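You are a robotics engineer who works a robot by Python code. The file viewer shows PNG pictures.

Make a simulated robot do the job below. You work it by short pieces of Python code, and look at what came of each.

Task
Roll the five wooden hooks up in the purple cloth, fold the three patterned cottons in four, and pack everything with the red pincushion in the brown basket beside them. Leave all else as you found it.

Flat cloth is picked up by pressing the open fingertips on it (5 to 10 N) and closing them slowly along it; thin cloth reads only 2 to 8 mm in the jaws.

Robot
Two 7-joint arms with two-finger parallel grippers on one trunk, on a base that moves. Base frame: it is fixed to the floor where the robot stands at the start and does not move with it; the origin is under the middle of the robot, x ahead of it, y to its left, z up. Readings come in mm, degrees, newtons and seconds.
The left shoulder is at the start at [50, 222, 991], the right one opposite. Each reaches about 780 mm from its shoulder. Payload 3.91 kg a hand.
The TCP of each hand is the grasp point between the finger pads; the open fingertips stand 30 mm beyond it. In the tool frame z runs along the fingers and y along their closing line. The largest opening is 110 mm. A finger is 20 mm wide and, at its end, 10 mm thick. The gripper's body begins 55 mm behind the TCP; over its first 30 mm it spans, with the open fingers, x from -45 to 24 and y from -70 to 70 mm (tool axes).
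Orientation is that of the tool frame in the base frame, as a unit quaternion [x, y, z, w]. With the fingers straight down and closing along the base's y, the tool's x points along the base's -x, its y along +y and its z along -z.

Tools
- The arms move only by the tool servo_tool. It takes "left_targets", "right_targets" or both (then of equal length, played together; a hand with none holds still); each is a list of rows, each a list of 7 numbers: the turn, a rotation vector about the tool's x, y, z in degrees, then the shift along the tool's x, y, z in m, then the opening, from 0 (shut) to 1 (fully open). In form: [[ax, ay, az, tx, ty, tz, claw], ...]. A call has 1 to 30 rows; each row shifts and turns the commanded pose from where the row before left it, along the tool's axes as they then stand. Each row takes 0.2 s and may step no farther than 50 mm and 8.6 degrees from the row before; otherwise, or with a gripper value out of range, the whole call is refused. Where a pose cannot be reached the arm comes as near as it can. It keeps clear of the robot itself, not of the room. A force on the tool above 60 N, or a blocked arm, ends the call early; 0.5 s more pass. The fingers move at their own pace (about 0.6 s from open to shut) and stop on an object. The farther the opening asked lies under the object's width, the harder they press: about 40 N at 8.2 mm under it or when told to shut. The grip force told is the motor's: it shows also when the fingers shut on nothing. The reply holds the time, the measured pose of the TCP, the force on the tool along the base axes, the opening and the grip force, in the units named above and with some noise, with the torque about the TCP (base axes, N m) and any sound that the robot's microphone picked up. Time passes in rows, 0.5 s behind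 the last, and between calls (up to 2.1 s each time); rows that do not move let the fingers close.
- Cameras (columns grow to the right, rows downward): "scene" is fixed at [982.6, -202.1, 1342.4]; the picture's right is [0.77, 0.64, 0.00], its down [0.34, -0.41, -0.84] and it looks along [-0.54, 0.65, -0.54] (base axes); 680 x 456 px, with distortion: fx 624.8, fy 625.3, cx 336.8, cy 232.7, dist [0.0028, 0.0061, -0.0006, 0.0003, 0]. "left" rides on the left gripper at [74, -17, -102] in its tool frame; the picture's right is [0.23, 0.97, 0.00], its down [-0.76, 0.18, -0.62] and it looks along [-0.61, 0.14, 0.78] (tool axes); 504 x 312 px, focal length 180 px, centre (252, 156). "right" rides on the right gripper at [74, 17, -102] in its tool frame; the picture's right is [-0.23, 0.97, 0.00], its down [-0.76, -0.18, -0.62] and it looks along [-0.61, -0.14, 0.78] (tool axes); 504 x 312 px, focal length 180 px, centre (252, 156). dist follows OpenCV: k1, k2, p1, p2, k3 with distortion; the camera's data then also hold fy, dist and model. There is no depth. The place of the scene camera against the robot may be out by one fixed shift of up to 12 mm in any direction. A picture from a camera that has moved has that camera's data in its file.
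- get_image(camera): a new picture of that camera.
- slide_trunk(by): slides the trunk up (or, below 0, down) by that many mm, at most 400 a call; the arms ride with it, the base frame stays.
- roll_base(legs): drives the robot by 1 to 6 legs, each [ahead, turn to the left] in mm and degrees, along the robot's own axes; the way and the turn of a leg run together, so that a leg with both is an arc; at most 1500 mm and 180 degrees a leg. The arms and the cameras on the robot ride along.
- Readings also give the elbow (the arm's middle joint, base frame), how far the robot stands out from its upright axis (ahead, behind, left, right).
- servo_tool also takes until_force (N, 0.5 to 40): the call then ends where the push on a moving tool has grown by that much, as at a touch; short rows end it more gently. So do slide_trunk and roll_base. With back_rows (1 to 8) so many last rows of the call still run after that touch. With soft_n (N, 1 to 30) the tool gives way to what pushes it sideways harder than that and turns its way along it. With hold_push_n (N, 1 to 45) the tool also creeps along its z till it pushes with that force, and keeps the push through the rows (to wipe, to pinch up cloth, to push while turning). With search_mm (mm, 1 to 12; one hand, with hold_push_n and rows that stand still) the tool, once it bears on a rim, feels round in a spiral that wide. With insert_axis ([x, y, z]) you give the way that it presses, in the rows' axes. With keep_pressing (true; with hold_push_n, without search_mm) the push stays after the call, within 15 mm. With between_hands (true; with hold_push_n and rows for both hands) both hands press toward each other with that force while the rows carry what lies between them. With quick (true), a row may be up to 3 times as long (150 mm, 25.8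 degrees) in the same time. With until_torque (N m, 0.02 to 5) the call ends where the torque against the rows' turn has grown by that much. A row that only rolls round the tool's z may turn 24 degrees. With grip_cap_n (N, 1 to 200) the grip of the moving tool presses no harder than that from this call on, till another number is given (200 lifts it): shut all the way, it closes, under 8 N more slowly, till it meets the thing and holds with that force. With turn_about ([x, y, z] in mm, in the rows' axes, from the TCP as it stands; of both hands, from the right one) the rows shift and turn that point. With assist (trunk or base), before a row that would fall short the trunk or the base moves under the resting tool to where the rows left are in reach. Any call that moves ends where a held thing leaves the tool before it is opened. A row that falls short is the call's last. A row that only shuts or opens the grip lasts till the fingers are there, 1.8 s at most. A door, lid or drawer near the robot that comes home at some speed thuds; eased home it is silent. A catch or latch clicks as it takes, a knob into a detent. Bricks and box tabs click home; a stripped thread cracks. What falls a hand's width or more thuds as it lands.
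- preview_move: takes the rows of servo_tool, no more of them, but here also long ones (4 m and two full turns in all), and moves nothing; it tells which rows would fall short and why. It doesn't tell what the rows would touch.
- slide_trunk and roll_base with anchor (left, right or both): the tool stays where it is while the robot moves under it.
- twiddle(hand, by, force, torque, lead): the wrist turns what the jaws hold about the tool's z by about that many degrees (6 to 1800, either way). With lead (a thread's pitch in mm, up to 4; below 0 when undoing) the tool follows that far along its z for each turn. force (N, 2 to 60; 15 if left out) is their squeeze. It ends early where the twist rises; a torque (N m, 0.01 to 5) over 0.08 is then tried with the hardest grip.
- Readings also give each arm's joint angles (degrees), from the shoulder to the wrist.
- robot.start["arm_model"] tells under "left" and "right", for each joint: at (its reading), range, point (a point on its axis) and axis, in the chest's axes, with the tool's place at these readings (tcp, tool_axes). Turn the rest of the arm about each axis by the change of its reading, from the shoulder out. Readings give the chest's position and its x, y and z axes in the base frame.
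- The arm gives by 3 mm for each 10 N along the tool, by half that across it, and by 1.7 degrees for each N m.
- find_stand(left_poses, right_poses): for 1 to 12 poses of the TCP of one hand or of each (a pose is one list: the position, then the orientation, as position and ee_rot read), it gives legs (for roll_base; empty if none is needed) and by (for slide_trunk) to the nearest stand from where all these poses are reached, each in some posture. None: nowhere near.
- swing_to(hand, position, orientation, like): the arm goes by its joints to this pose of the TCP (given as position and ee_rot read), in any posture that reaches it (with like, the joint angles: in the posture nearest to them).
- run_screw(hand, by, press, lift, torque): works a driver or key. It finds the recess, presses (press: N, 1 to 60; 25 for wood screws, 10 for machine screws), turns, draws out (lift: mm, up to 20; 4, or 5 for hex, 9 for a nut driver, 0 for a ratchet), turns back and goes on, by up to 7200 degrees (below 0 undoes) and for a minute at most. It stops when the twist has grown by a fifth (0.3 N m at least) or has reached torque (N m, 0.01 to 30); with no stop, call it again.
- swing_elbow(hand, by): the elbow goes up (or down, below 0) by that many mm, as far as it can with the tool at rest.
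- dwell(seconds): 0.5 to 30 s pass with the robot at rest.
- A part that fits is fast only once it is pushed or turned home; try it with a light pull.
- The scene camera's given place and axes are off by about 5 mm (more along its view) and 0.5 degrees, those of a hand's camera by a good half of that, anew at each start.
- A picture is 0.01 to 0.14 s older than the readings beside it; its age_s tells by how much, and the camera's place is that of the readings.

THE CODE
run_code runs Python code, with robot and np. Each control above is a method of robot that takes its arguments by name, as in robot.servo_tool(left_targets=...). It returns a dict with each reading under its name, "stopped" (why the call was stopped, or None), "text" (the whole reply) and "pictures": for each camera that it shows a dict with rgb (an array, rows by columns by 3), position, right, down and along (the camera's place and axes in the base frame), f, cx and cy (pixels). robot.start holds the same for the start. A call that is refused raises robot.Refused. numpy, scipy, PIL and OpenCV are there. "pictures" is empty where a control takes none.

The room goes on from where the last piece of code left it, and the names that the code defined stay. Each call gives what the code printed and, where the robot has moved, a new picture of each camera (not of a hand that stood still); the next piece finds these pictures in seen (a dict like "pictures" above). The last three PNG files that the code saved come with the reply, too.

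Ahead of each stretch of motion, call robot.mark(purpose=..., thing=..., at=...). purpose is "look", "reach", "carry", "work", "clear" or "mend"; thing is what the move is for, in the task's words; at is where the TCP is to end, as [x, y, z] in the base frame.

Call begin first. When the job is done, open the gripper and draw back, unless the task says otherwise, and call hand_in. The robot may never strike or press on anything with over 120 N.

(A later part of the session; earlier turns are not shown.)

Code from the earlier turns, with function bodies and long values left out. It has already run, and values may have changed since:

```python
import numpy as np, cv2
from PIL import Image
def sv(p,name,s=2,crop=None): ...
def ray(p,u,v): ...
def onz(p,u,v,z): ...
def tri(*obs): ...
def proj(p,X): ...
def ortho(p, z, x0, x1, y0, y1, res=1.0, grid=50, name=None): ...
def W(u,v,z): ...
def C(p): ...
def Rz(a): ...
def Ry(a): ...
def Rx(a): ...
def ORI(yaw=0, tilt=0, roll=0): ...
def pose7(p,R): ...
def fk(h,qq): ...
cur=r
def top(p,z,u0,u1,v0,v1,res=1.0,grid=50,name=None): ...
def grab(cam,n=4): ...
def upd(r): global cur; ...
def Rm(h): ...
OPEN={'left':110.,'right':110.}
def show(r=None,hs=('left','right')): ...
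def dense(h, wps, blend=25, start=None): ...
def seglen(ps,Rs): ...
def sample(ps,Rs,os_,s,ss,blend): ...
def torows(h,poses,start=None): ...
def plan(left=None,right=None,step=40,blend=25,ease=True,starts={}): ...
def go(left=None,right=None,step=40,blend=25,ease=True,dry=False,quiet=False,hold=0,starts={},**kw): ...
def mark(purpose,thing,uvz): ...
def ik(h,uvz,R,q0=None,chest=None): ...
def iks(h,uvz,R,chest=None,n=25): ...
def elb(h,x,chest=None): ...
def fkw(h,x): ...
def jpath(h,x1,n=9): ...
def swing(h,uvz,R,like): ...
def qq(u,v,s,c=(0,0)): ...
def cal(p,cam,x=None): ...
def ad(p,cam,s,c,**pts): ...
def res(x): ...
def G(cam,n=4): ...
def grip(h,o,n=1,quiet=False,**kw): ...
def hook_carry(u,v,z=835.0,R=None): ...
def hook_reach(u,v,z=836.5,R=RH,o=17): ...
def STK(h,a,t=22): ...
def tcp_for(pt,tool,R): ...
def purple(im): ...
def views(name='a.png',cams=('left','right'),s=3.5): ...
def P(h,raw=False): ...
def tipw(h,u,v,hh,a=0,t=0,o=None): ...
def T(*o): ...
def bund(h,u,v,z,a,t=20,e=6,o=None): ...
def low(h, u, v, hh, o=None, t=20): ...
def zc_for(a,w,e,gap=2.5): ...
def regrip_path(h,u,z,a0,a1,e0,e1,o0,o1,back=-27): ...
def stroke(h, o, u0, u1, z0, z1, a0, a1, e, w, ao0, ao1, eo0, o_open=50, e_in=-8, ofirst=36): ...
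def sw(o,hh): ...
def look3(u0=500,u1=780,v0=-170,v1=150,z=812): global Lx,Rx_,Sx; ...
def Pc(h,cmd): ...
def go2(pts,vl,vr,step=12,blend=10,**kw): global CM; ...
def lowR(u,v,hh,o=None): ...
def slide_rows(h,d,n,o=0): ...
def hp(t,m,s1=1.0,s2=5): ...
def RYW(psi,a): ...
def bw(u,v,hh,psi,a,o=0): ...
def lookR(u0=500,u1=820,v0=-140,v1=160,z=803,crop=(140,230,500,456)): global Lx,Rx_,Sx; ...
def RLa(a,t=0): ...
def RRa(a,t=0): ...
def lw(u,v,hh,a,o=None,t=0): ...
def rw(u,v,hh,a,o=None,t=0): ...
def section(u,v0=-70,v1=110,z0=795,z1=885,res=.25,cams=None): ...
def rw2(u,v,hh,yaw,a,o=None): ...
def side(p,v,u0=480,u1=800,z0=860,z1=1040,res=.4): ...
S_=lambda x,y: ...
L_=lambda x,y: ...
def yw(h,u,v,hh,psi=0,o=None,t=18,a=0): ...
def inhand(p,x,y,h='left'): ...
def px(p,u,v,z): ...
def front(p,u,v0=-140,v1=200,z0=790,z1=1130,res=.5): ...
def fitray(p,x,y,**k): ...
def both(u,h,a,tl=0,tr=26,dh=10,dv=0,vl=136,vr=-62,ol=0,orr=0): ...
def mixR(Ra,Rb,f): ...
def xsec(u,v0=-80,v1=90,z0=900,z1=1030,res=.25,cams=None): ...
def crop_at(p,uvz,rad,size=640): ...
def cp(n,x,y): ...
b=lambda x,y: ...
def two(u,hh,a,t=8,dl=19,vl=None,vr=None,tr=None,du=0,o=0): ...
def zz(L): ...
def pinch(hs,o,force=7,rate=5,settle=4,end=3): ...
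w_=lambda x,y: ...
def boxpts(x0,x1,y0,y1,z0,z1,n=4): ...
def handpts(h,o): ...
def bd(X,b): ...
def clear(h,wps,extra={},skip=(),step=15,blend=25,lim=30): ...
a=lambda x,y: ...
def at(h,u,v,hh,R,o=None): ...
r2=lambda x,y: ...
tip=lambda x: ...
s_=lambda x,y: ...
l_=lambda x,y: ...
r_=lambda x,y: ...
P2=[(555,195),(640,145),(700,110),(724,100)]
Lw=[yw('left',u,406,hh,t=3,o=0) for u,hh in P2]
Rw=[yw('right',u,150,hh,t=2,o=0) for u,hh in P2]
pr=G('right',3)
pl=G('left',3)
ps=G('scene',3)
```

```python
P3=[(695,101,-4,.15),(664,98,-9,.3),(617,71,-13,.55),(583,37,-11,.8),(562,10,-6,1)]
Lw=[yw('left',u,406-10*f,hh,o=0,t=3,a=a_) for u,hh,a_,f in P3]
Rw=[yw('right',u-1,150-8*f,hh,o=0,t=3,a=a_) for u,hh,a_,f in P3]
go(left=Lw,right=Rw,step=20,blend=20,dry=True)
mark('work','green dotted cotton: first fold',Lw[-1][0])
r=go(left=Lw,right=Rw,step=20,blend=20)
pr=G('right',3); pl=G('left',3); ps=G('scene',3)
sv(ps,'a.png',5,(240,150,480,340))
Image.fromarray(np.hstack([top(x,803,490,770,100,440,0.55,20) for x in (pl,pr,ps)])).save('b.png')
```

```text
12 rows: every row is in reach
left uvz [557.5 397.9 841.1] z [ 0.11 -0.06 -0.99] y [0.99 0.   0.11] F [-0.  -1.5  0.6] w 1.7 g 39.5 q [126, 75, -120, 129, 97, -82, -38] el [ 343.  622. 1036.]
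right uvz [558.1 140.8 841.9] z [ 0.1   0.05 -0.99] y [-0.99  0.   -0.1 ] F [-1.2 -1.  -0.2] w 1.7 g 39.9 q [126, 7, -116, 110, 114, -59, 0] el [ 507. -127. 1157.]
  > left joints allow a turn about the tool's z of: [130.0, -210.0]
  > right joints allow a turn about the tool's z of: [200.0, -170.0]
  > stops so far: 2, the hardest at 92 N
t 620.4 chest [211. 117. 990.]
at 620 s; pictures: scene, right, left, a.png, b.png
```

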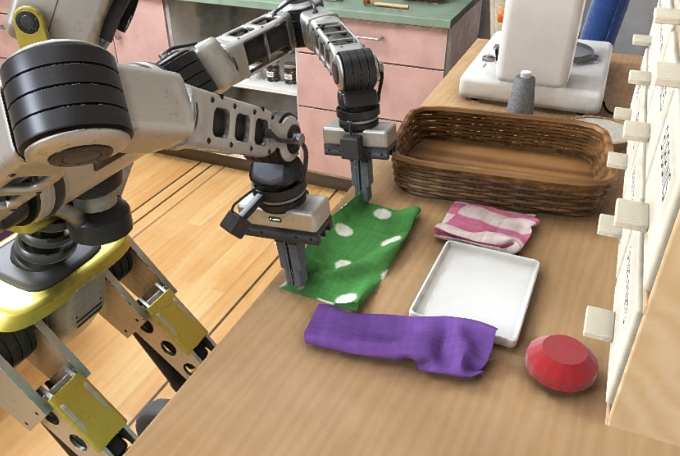

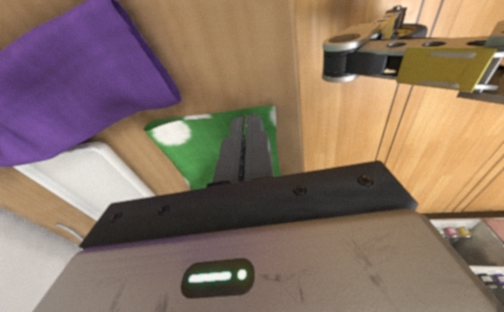

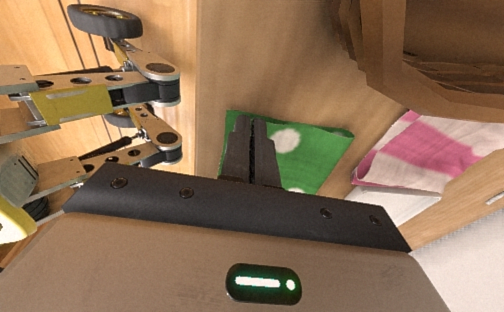

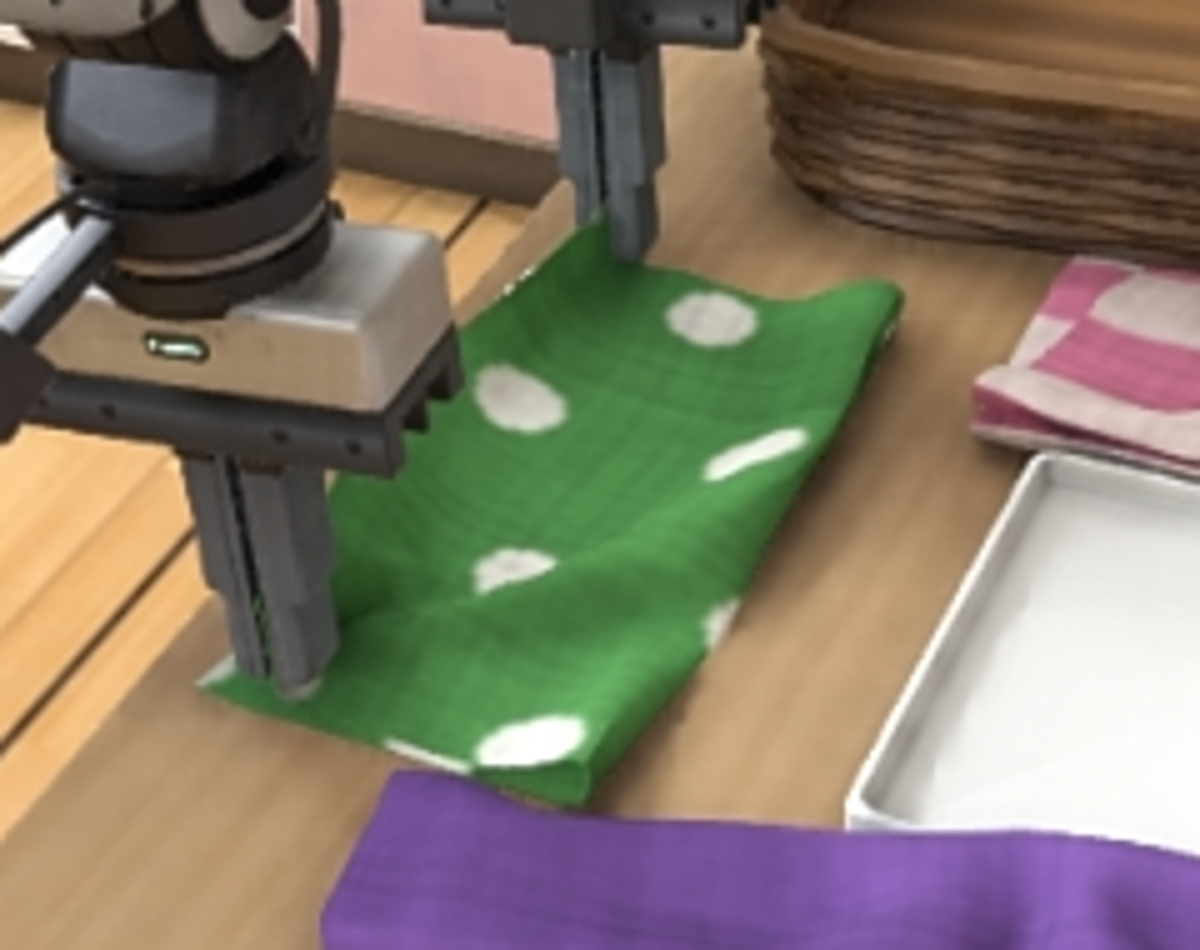

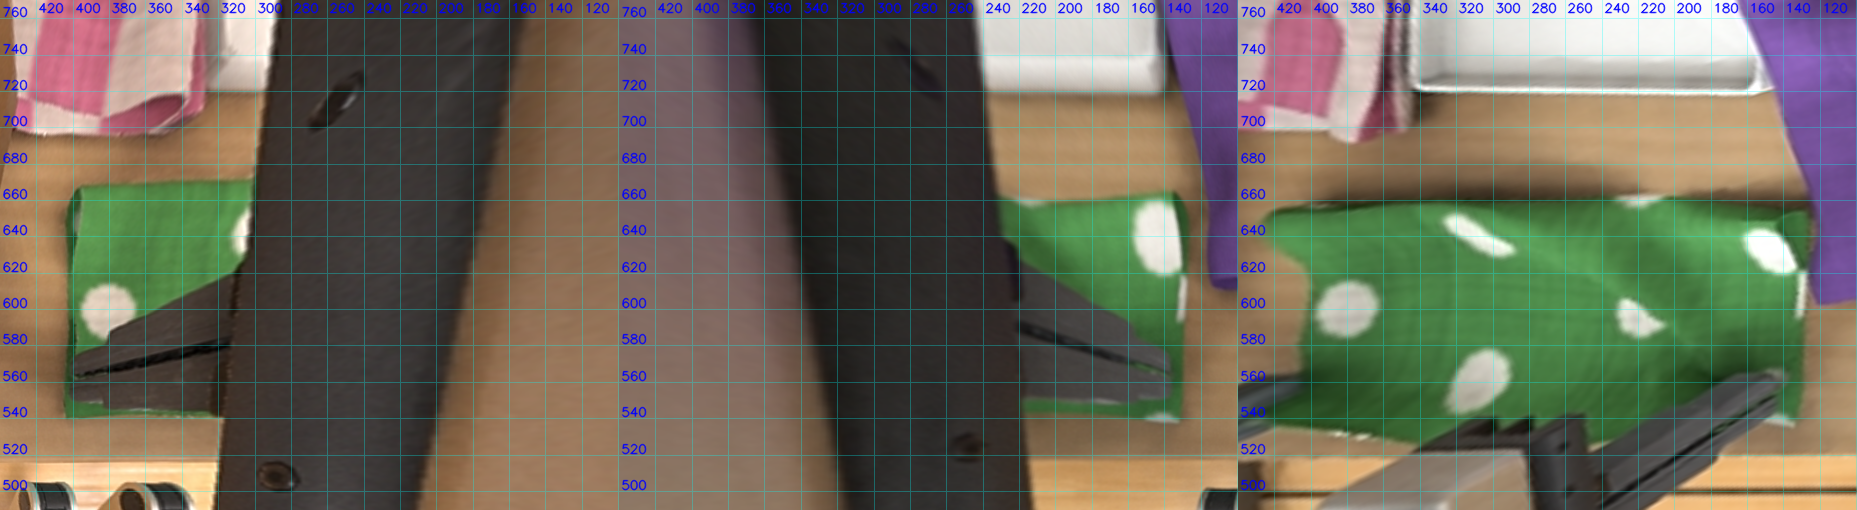

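```python
Lw=[yw('left',555,396,12,o=14,t=3,a=-5),yw('left',546,396,17,o=34,t=3,a=-4),yw('left',544,396,45,psi=5,o=44,t=4,a=-2)]
Rw=[yw('right',554,142,12,o=14,t=3,a=-5),yw('right',545,142,17,o=34,t=3,a=-4),yw('right',543,140,45,o=44,t=5,a=-2)]
mark('clear','green dotted cotton: let go of the corners',Lw[-1][0])
r=go(left=Lw,right=Rw,step=12,blend=5,ease=False,quiet=True)
Lw=[yw('left',568,350,70,psi=40,o=48,t=6),yw('left',600,272,55,psi=90,o=48,t=6)]
Rw=[yw('right',548,105,100,psi=0,o=44,t=16),yw('right',570,30,135,psi=0,o=40,t=24)]
mark('reach','green dotted cotton: middle of the half fold',(600,269,835))
r=go(left=Lw,right=Rw,step=40,blend=30)
pr=G('right',3); pl=G('left',3); ps=G('scene',3)
sv(ps,'a.png',5,(240,150,480,340))
Image.fromarray(np.hstack([top(x,805,490,770,100,440,0.55,20) for x in (pl,pr,ps)])).save('b.png')
```

```text
left uvz [596.8 272.1 885.2] z [ 0.1 -0.  -1. ] y [ 0.  1. -0.] F [-0.8  0.1  1.5] w 46.8 g 0.1 q [129, 42, -118, 118, 109, -75, 68] el [ 450.  525. 1128.]
right uvz [568.8  18.1 962.5] z [ 0.    0.41 -0.91] y [-1. -0. -0.] F [-1.4 -0.5  0.1] w 40.6 g 0.0 q [127, 48, -104, 116, 128, -70, -26] el [ 433. -314. 1116.]
  > left joints allow a turn about the tool's z of: [240.0, -110.0]
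  > right joints allow a turn about the tool's z of: [230.0, -150.0]
  > stops so far: 2, the hardest at 92 N
t 624.8 chest [211. 117. 991.]
at 625 s; pictures: scene, right, left, a.png, b.png
```

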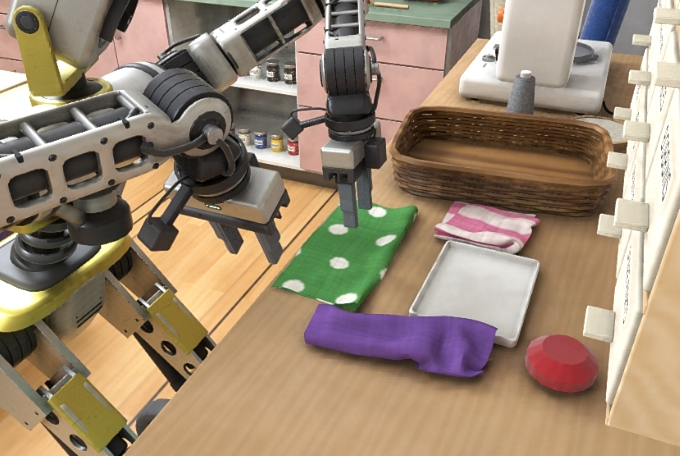

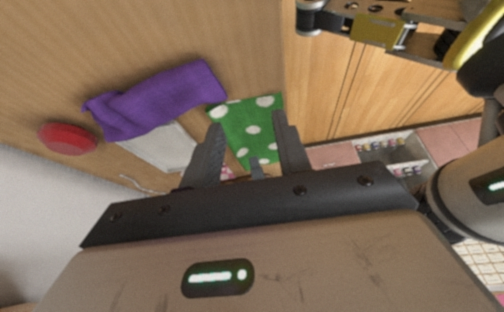

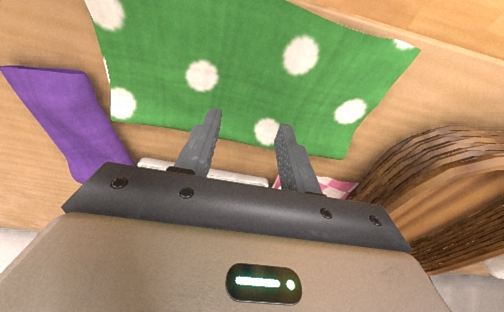

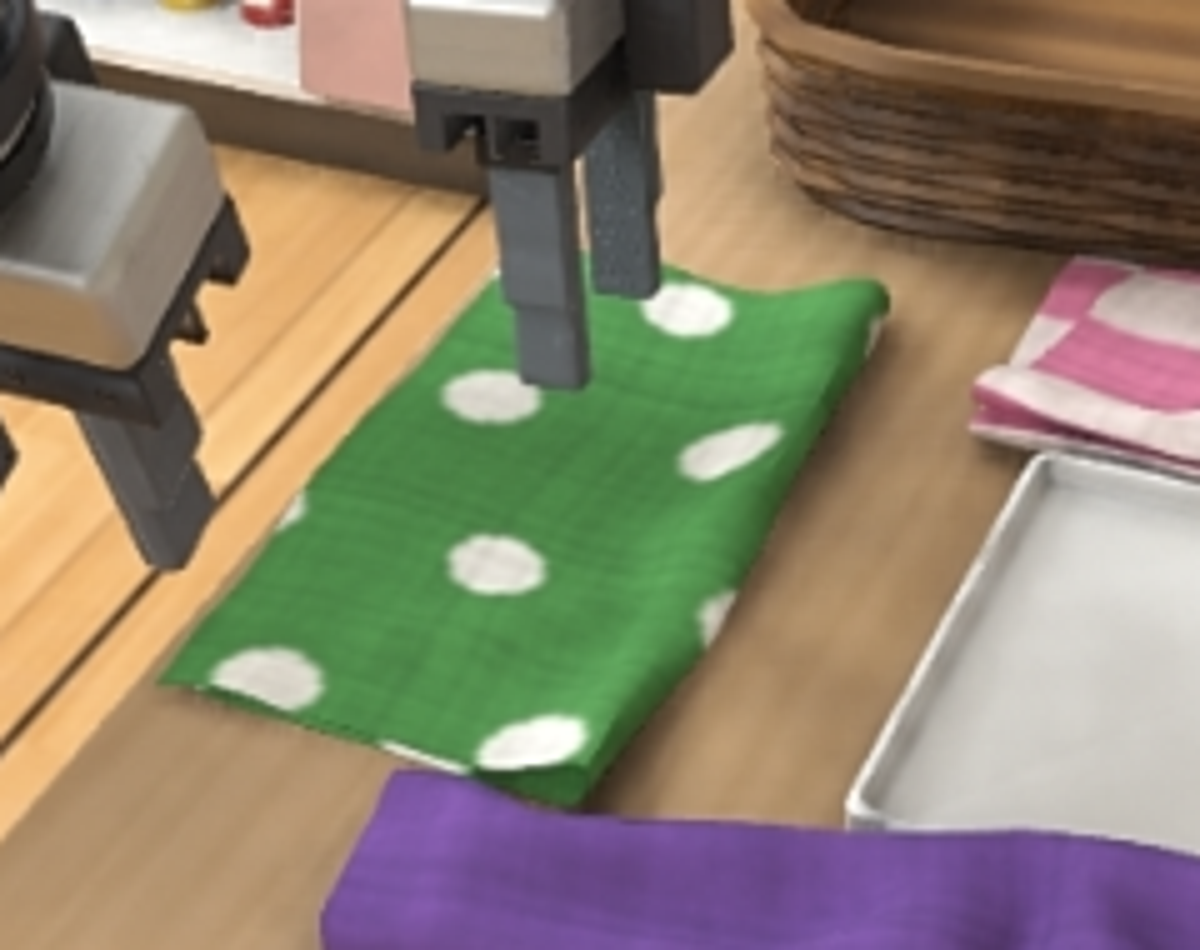

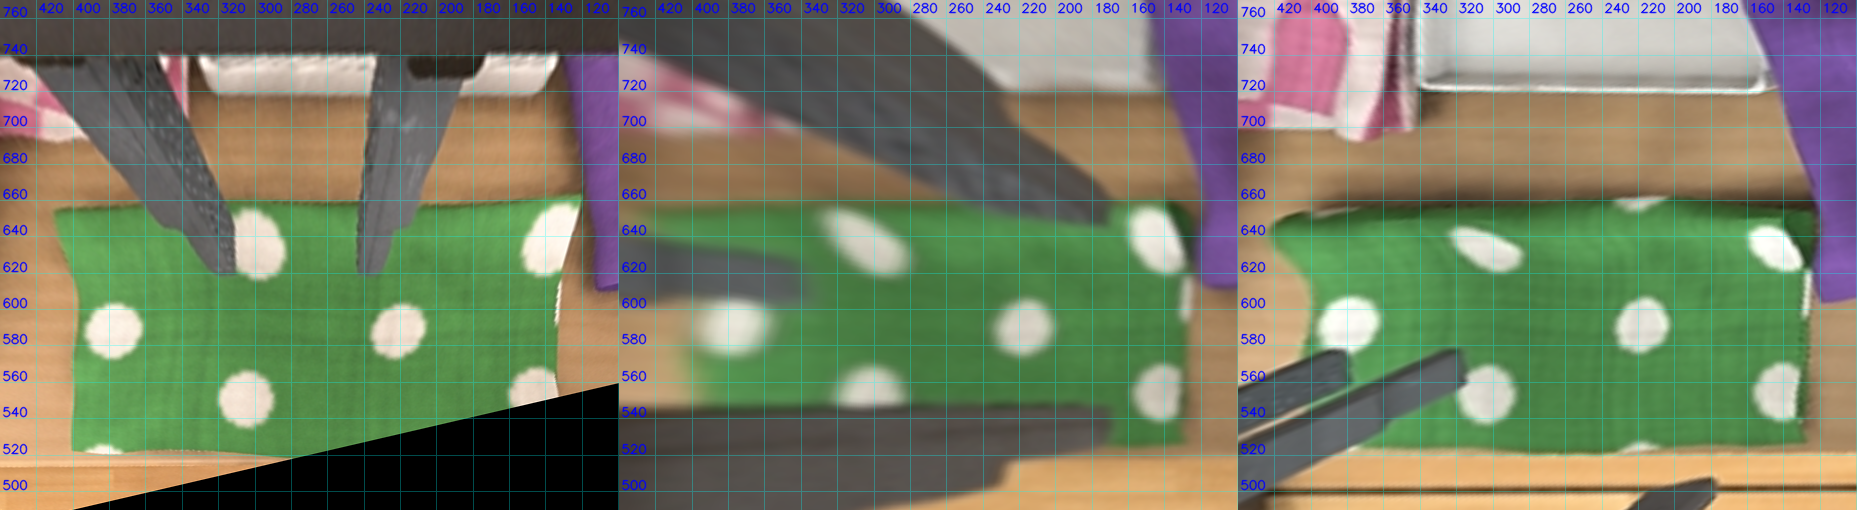

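```python
def pinch(hs,o,force=7,rate=5,settle=4,end=3,dx=0,dy=0):
    r=upd(robot.servo_tool(**{h+'_targets':[[0,0,0,0,0,0,o/110]]*settle for h in hs},hold_push_n=force))
    print('pressed',[(C(cur[h+'_position']).round(1),C(cur[h+'_contact_force']).round(1)) for h in hs],cur['clock'])
    n=int(np.ceil(o/rate)); seq=list(np.linspace(o,0,n+1)[1:])+[0]*end
    m=max(1,int(n*.6))
    rows=[[0,0,0,((0.00015 if i%2 else -0.00015) if i<n else 0)+(dx/1000/m if i<m else 0),dy/1000/n if i<n else 0,0,float(x)/110] for i,x in enumerate(seq)]
    r=upd(robot.servo_tool(**{h+'_targets':rows for h in hs},hold_push_n=force))
    for h in hs: OPEN[h]=0
    show(r,hs);return r
r=go(left=[yw('left',590,268,5,psi=90,o=46,t=0)],step=25)
mark('work','green dotted cotton: pinch the second crease',(606,268,832))
r=pinch(('left',),46,force=8,rate=4.6,dx=-16)
pl=G('left',3); ps=G('scene',3)
sv(ps,'a.png',5,(240,150,480,340)); sv(pl,'b.png',3,(50,0,450,220))
```

```text
left uvz [590.4 267.7 836.3] z [ 0.  0. -1.] y [0. 1. 0.] F [-0.7  0.2  2.5] w 46.8 g 0.1 q [123, 40, -121, 118, 108, -72, 68] el [ 470.  516. 1112.]
  > left joints allow a turn about the tool's z of: [240.0, -110.0]
  > stops so far: 2, the hardest at 92 N
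t 625.8 chest [211. 117. 992.]
pressed [(array([590.3, 267.9, 832.1]), array([-0.6,  0.4,  3.6]))] 626.8
left uvz [606.3 267.4 832. ] z [ 0.01  0.   -1.  ] y [0. 1. 0.] F [-0.7 -1.4  6.5] w 1.7 g 40.0 q [121, 39, -121, 114, 108, -72, 66] el [ 476.  511. 1107.]
  > left joints allow a turn about the tool's z of: [240.0, -110.0]
  > stops so far: 2, the hardest at 92 N
t 630.4 chest [211. 116. 992.]
at 630 s; pictures: scene, left, a.png, b.png
```

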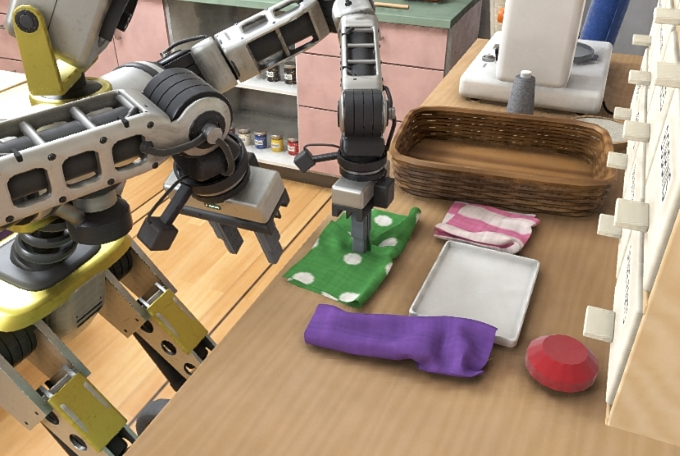

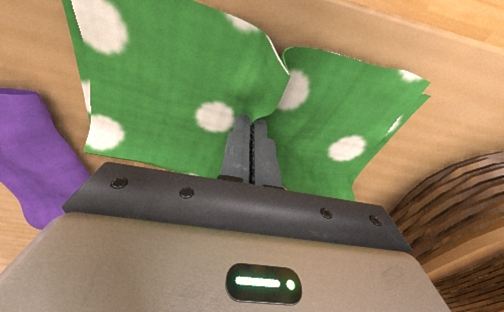

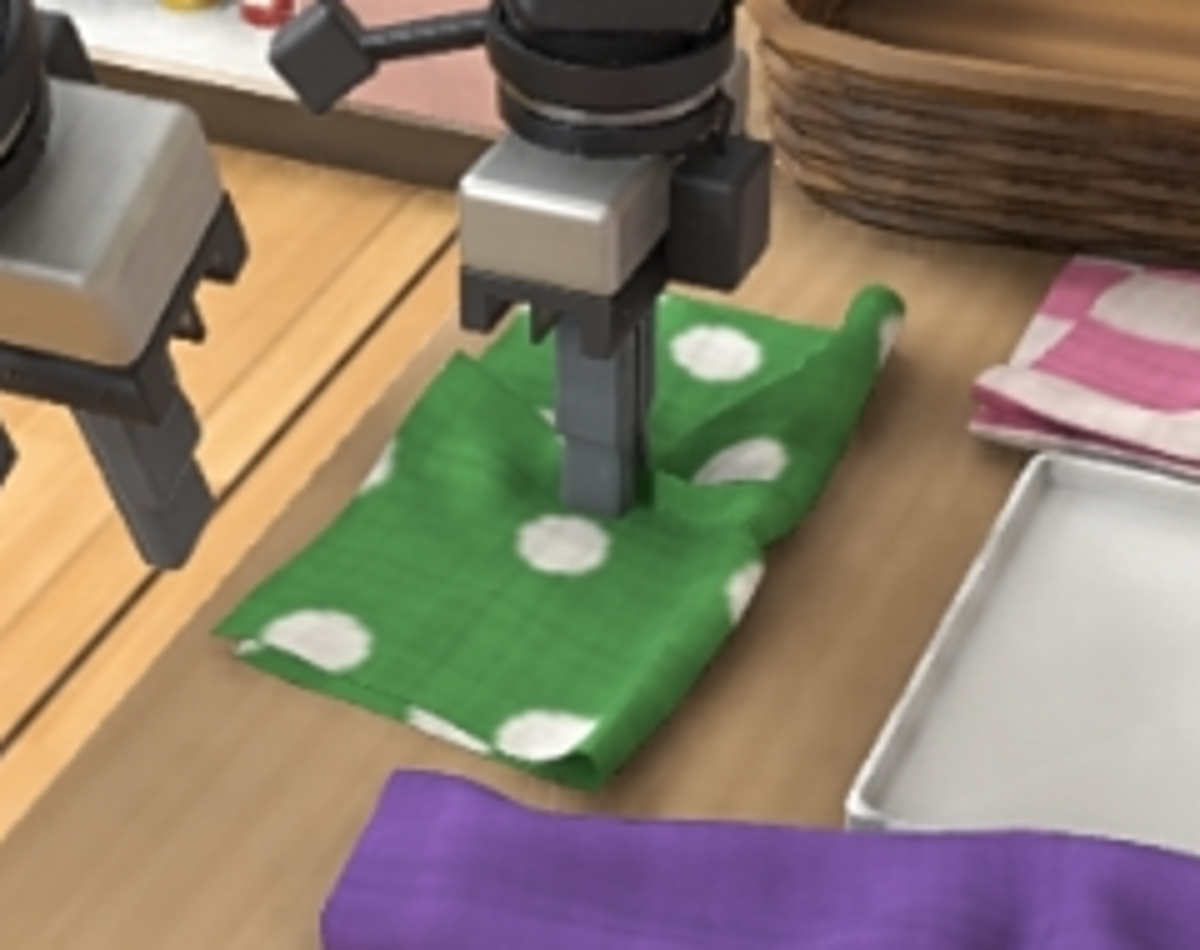

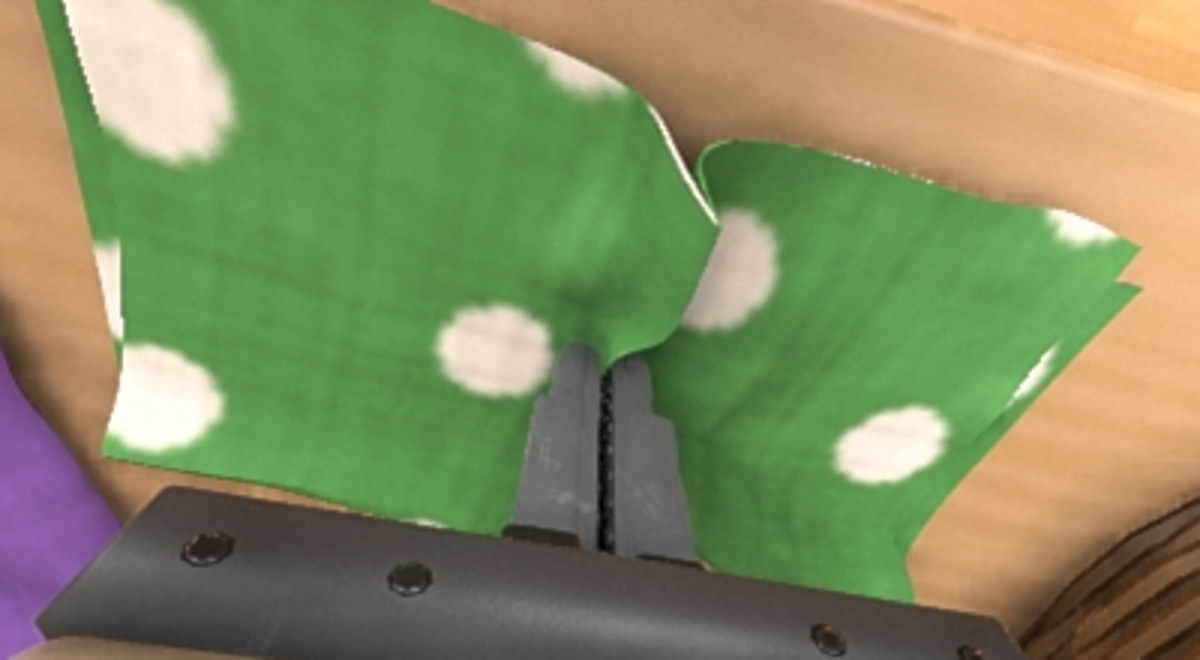

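```python
mark('work','green dotted cotton: second fold',(606,268,890))
r=go(left=[yw('left',606,268,50,psi=90,o=0,t=0)],step=22)
pl=G('left',2); ps=G('scene',2); pr=G('right',2)
sv(ps,'a.png',6,(260,170,460,330)); sv(pl,'b.png',3,(50,0,450,220))
```

```text
left uvz [605.8 268.7 879.7] z [-0.  0. -1.] y [-0.01  1.    0.  ] F [-0.4 -0.9 -1.6] w 1.7 g 40.0 q [125, 40, -117, 112, 114, -78, 64] el [ 465.  515. 1121.]
  > left joints allow a turn about the tool's z of: [240.0, -120.0]
  > stops so far: 2, the hardest at 92 N
t 631.6 chest [211. 117. 992.]
at 632 s; pictures: scene, left, a.png, b.png
```

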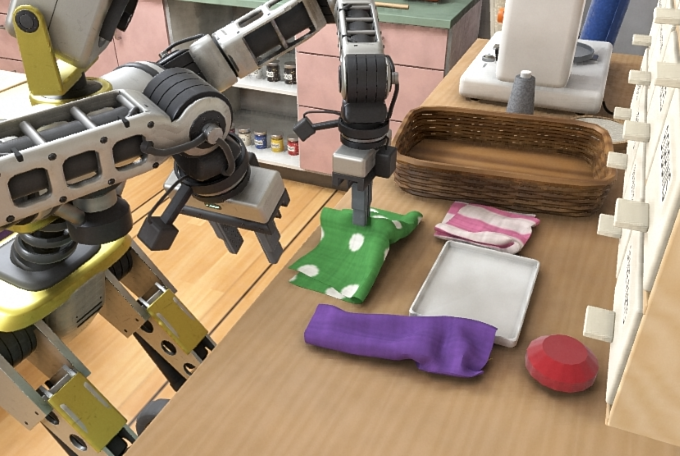

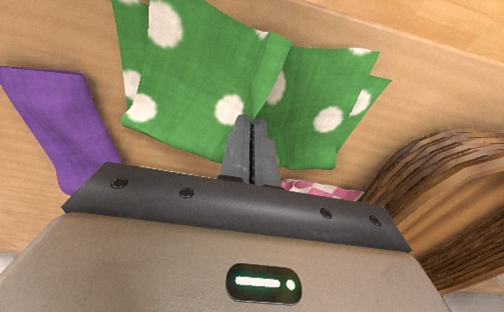

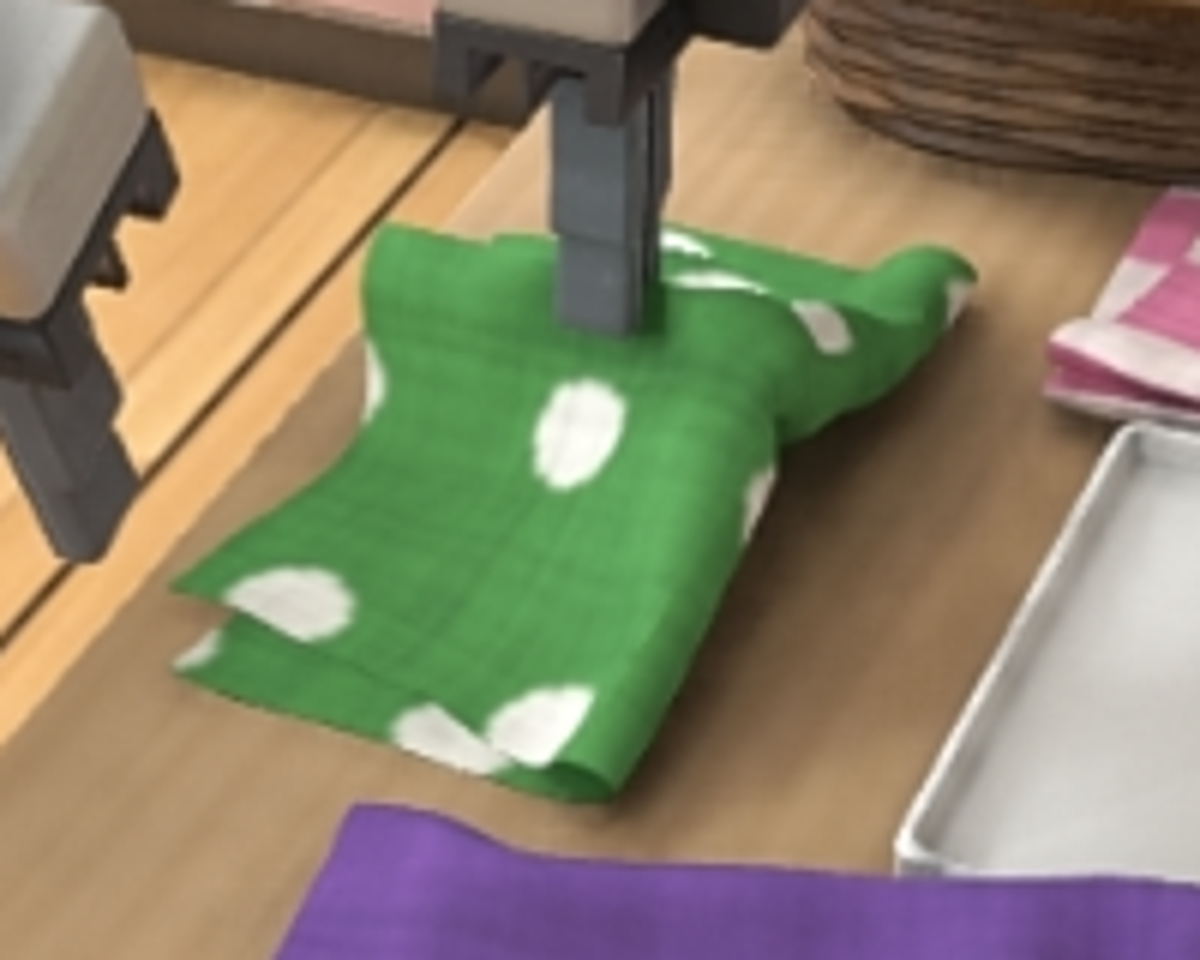

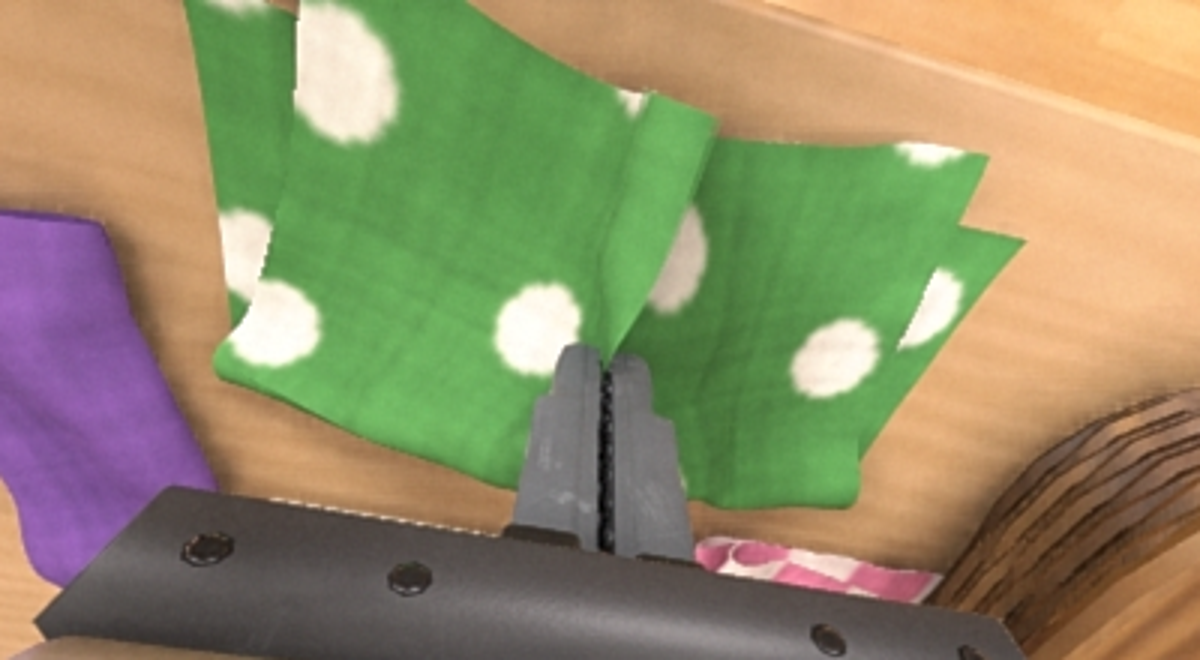

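```python
mark('mend','green dotted cotton: pinch again through both layers',(608,268,832))
r=go(left=[yw('left',609,268,2.5,psi=90,o=0,t=0)],step=20,quiet=True)
seq=[0,0]+list(np.linspace(0,60,9)[1:])
rows=[[0,0,0,(0.00015 if i%2 else -0.00015),0,0,float(x)/110] for i,x in enumerate(seq)]
r=upd(robot.servo_tool(left_targets=rows,hold_push_n=4)); OPEN['left']=60; show(r,('left',))
pl=G('left',2); ps=G('scene',2); pr=G('right',2)
sv(ps,'a.png',6,(260,170,460,330)); sv(pl,'b.png',3,(0,0,504,220))
```

```text
left uvz [609.2 267.5 832.4] z [-0. -0. -1.] y [ 0.  1. -0.] F [ 0.  -0.6  4. ] w 59.9 g 0.1 q [120, 39, -120, 113, 108, -72, 65] el [ 477.  511. 1105.]
  > left joints allow a turn about the tool's z of: [240.0, -120.0]
  > stops so far: 2, the hardest at 92 N
t 635.4 chest [211. 117. 991.]
at 635 s; pictures: scene, left, a.png, b.png
```

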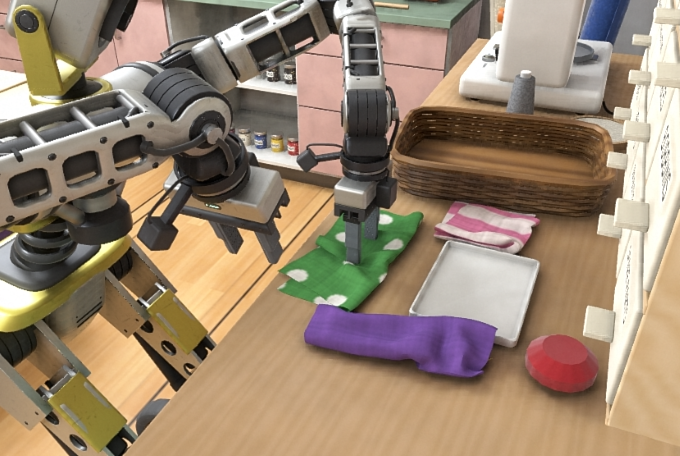

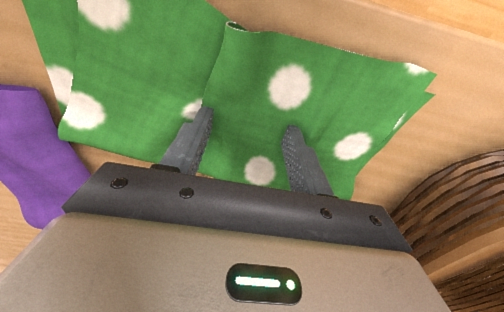

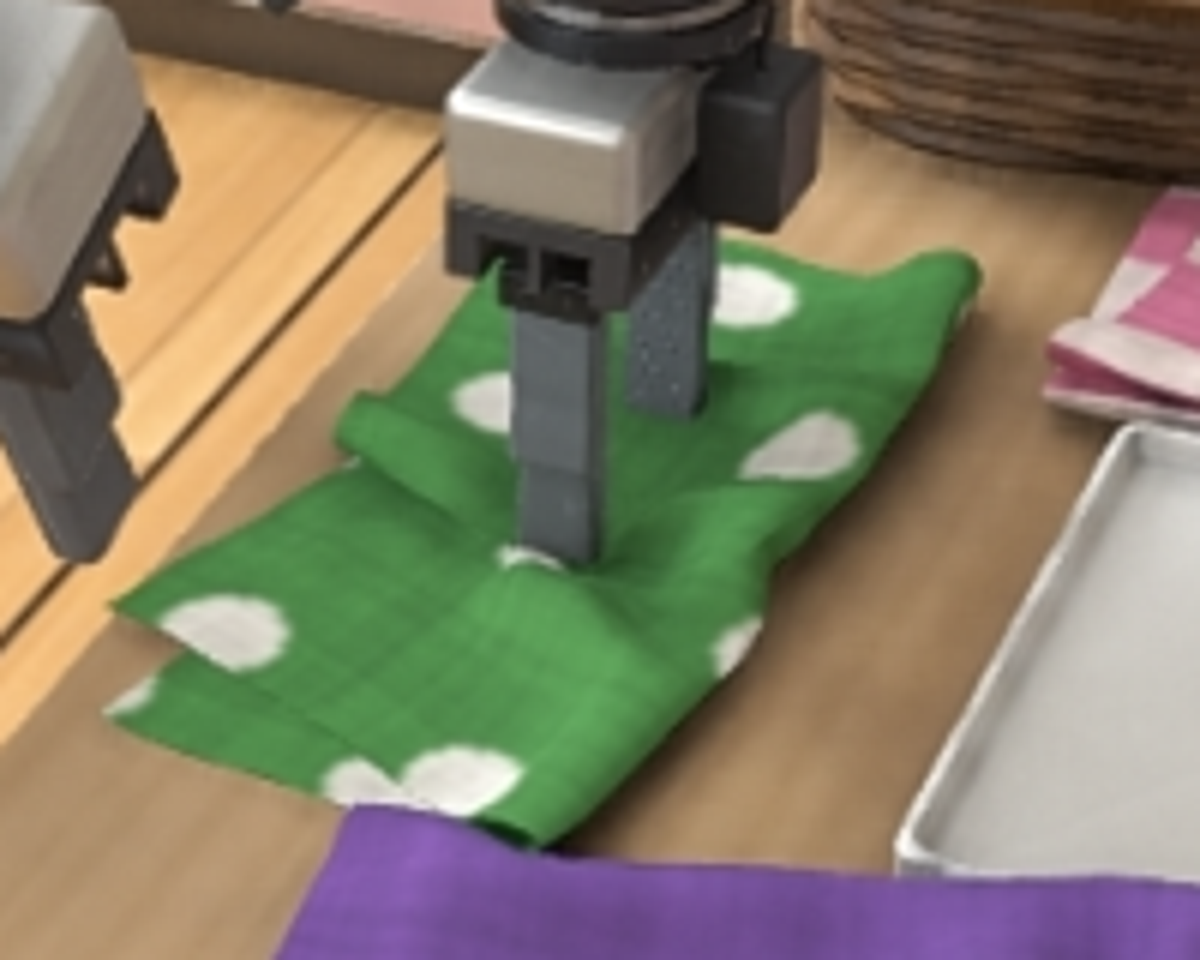

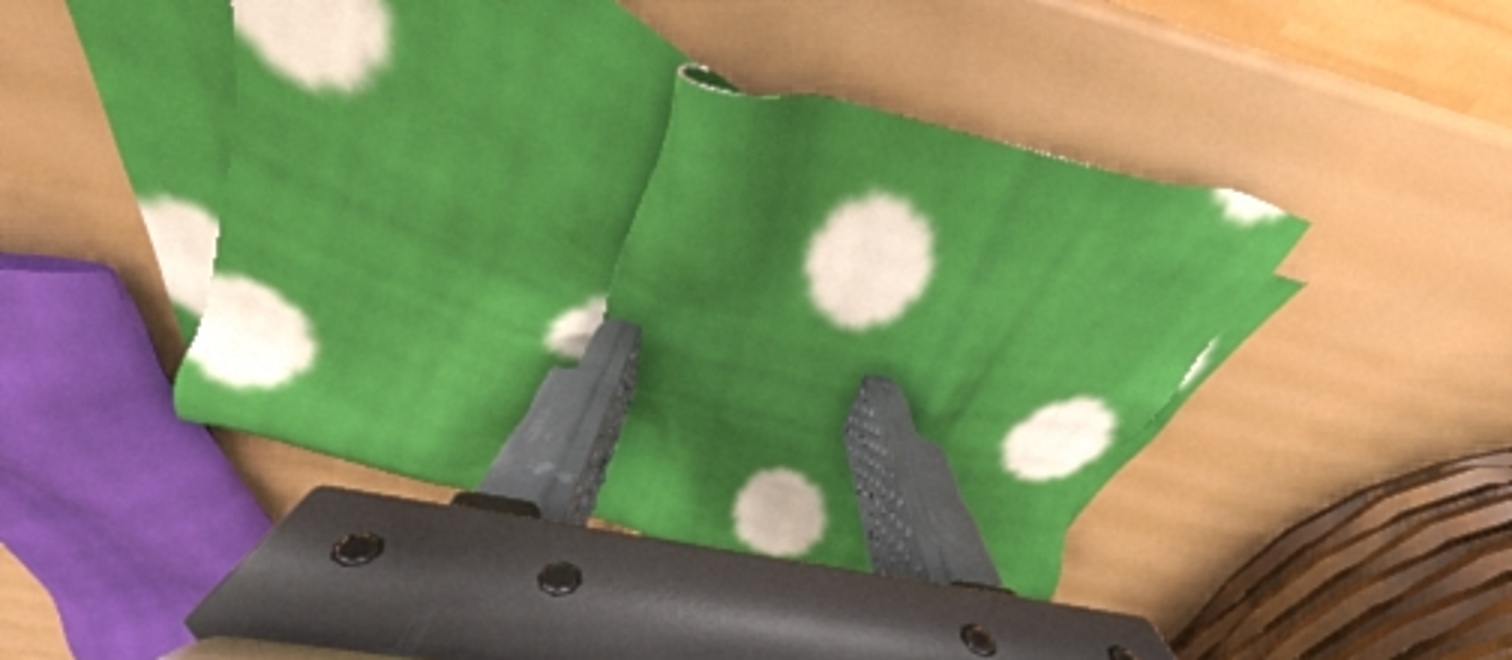

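```python
Image.fromarray(np.hstack([top(x,805,490,700,100,440,0.55,20) for x in (pl,pr,ps)])).save('b.png')
sv(pr,'c.png',8,(180,70,320,190))
```

```text
at 635 s; pictures: b.png, c.png
```

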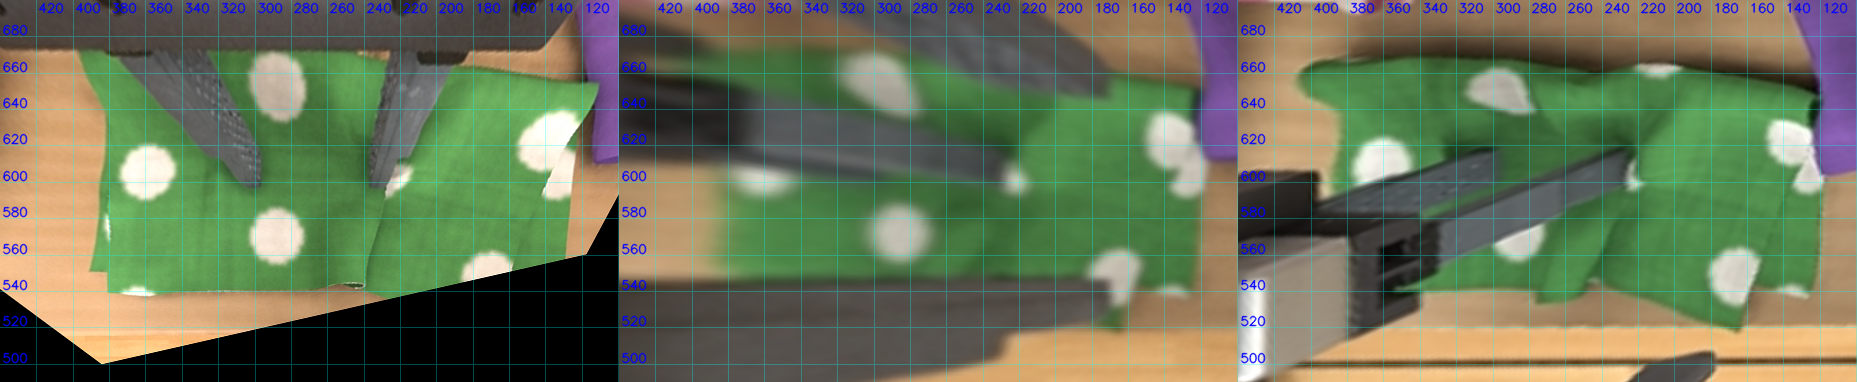

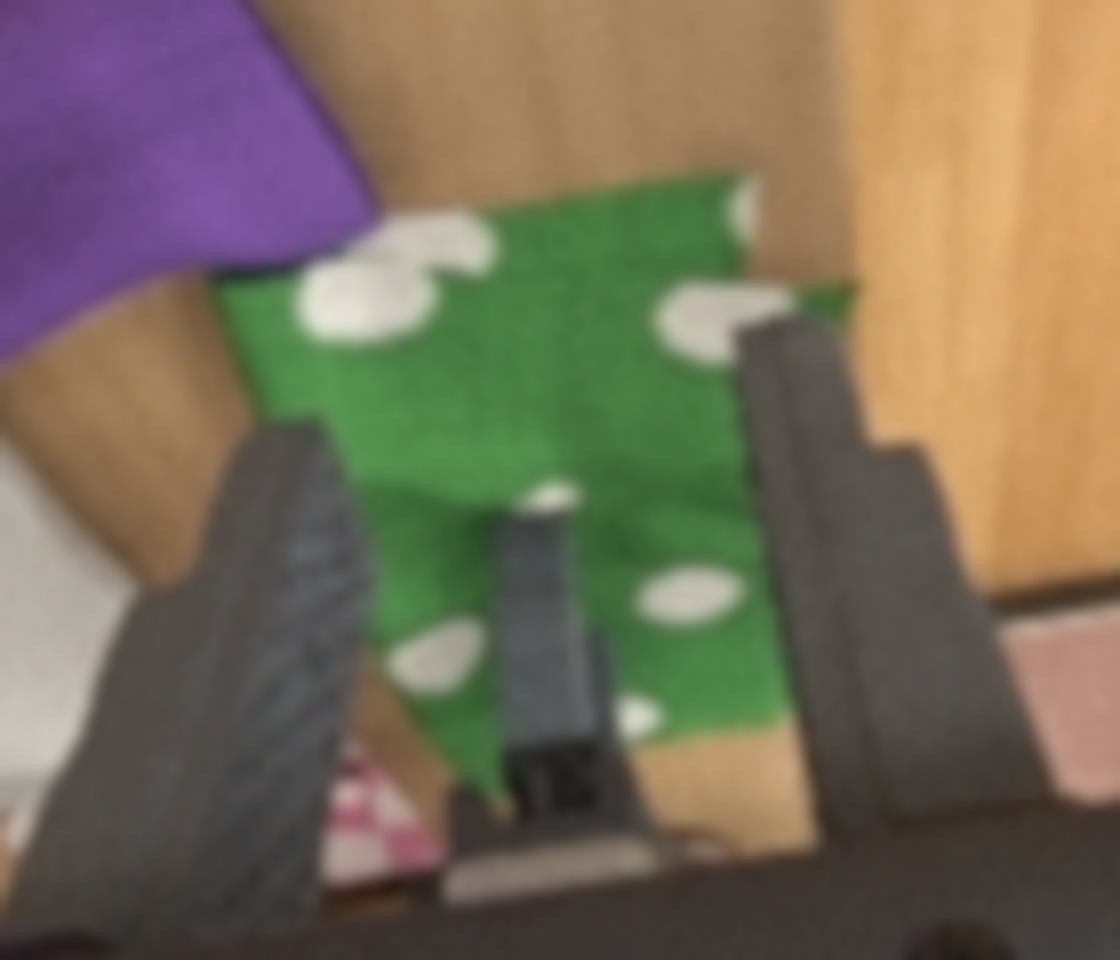

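```python
mark('mend','green dotted cotton: smooth out the pleat',(572,236,832))
r=go(left=[yw('left',609,268,24,psi=90,o=62,t=0),yw('left',574,243,26,psi=90,o=76,t=0),yw('left',572,243,3,psi=90,o=76,t=0)],step=20,blend=10,quiet=True)
rows=[[0,0,0,0,0,0,76/110]]*2+[[0,0,-0.8,-0.0007,-0.0025,0,(76+5*(i+1))/110] for i in range(6)]
r=upd(robot.servo_tool(left_targets=rows,hold_push_n=3.5)); OPEN['left']=106; show(r,('left',))
r=go(left=[yw('left',578,230,22,psi=94,o=106,t=0),yw('left',603,258,32,psi=90,o=64,t=0)],step=22,blend=10)
pl=G('left',2); ps=G('scene',2); pr=G('right',2)
sv(ps,'a.png',6,(260,170,460,330))
Image.fromarray(np.hstack([top(x,805,490,700,100,440,0.55,20) for x in (pl,pr,ps)])).save('b.png')
```

```text
left uvz [576.6 228.1 832. ] z [-0. -0. -1.] y [-0.08  1.   -0.  ] F [-1.4  2.1  4.1] w 105.8 g 0.1 q [121, 33, -119, 118, 109, -69, 80] el [ 489.  487. 1117.]
  > left joints allow a turn about the tool's z of: [250.0, -110.0]
  > stops so far: 2, the hardest at 92 N
t 639.0 chest [211. 117. 992.]
left uvz [602.8 258.9 862.9] z [ 0.  0. -1.] y [0. 1. 0.] F [ 0.5 -1.5 -0.2] w 63.8 g 0.1 q [123, 38, -117, 113, 112, -76, 66] el [ 473.  509. 1116.]
  > left joints allow a turn about the tool's z of: [240.0, -120.0]
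  > stops so far: 2, the hardest at 92 N
t 640.3 chest [211. 117. 992.]
at 640 s; pictures: scene, left, a.png, b.png
```

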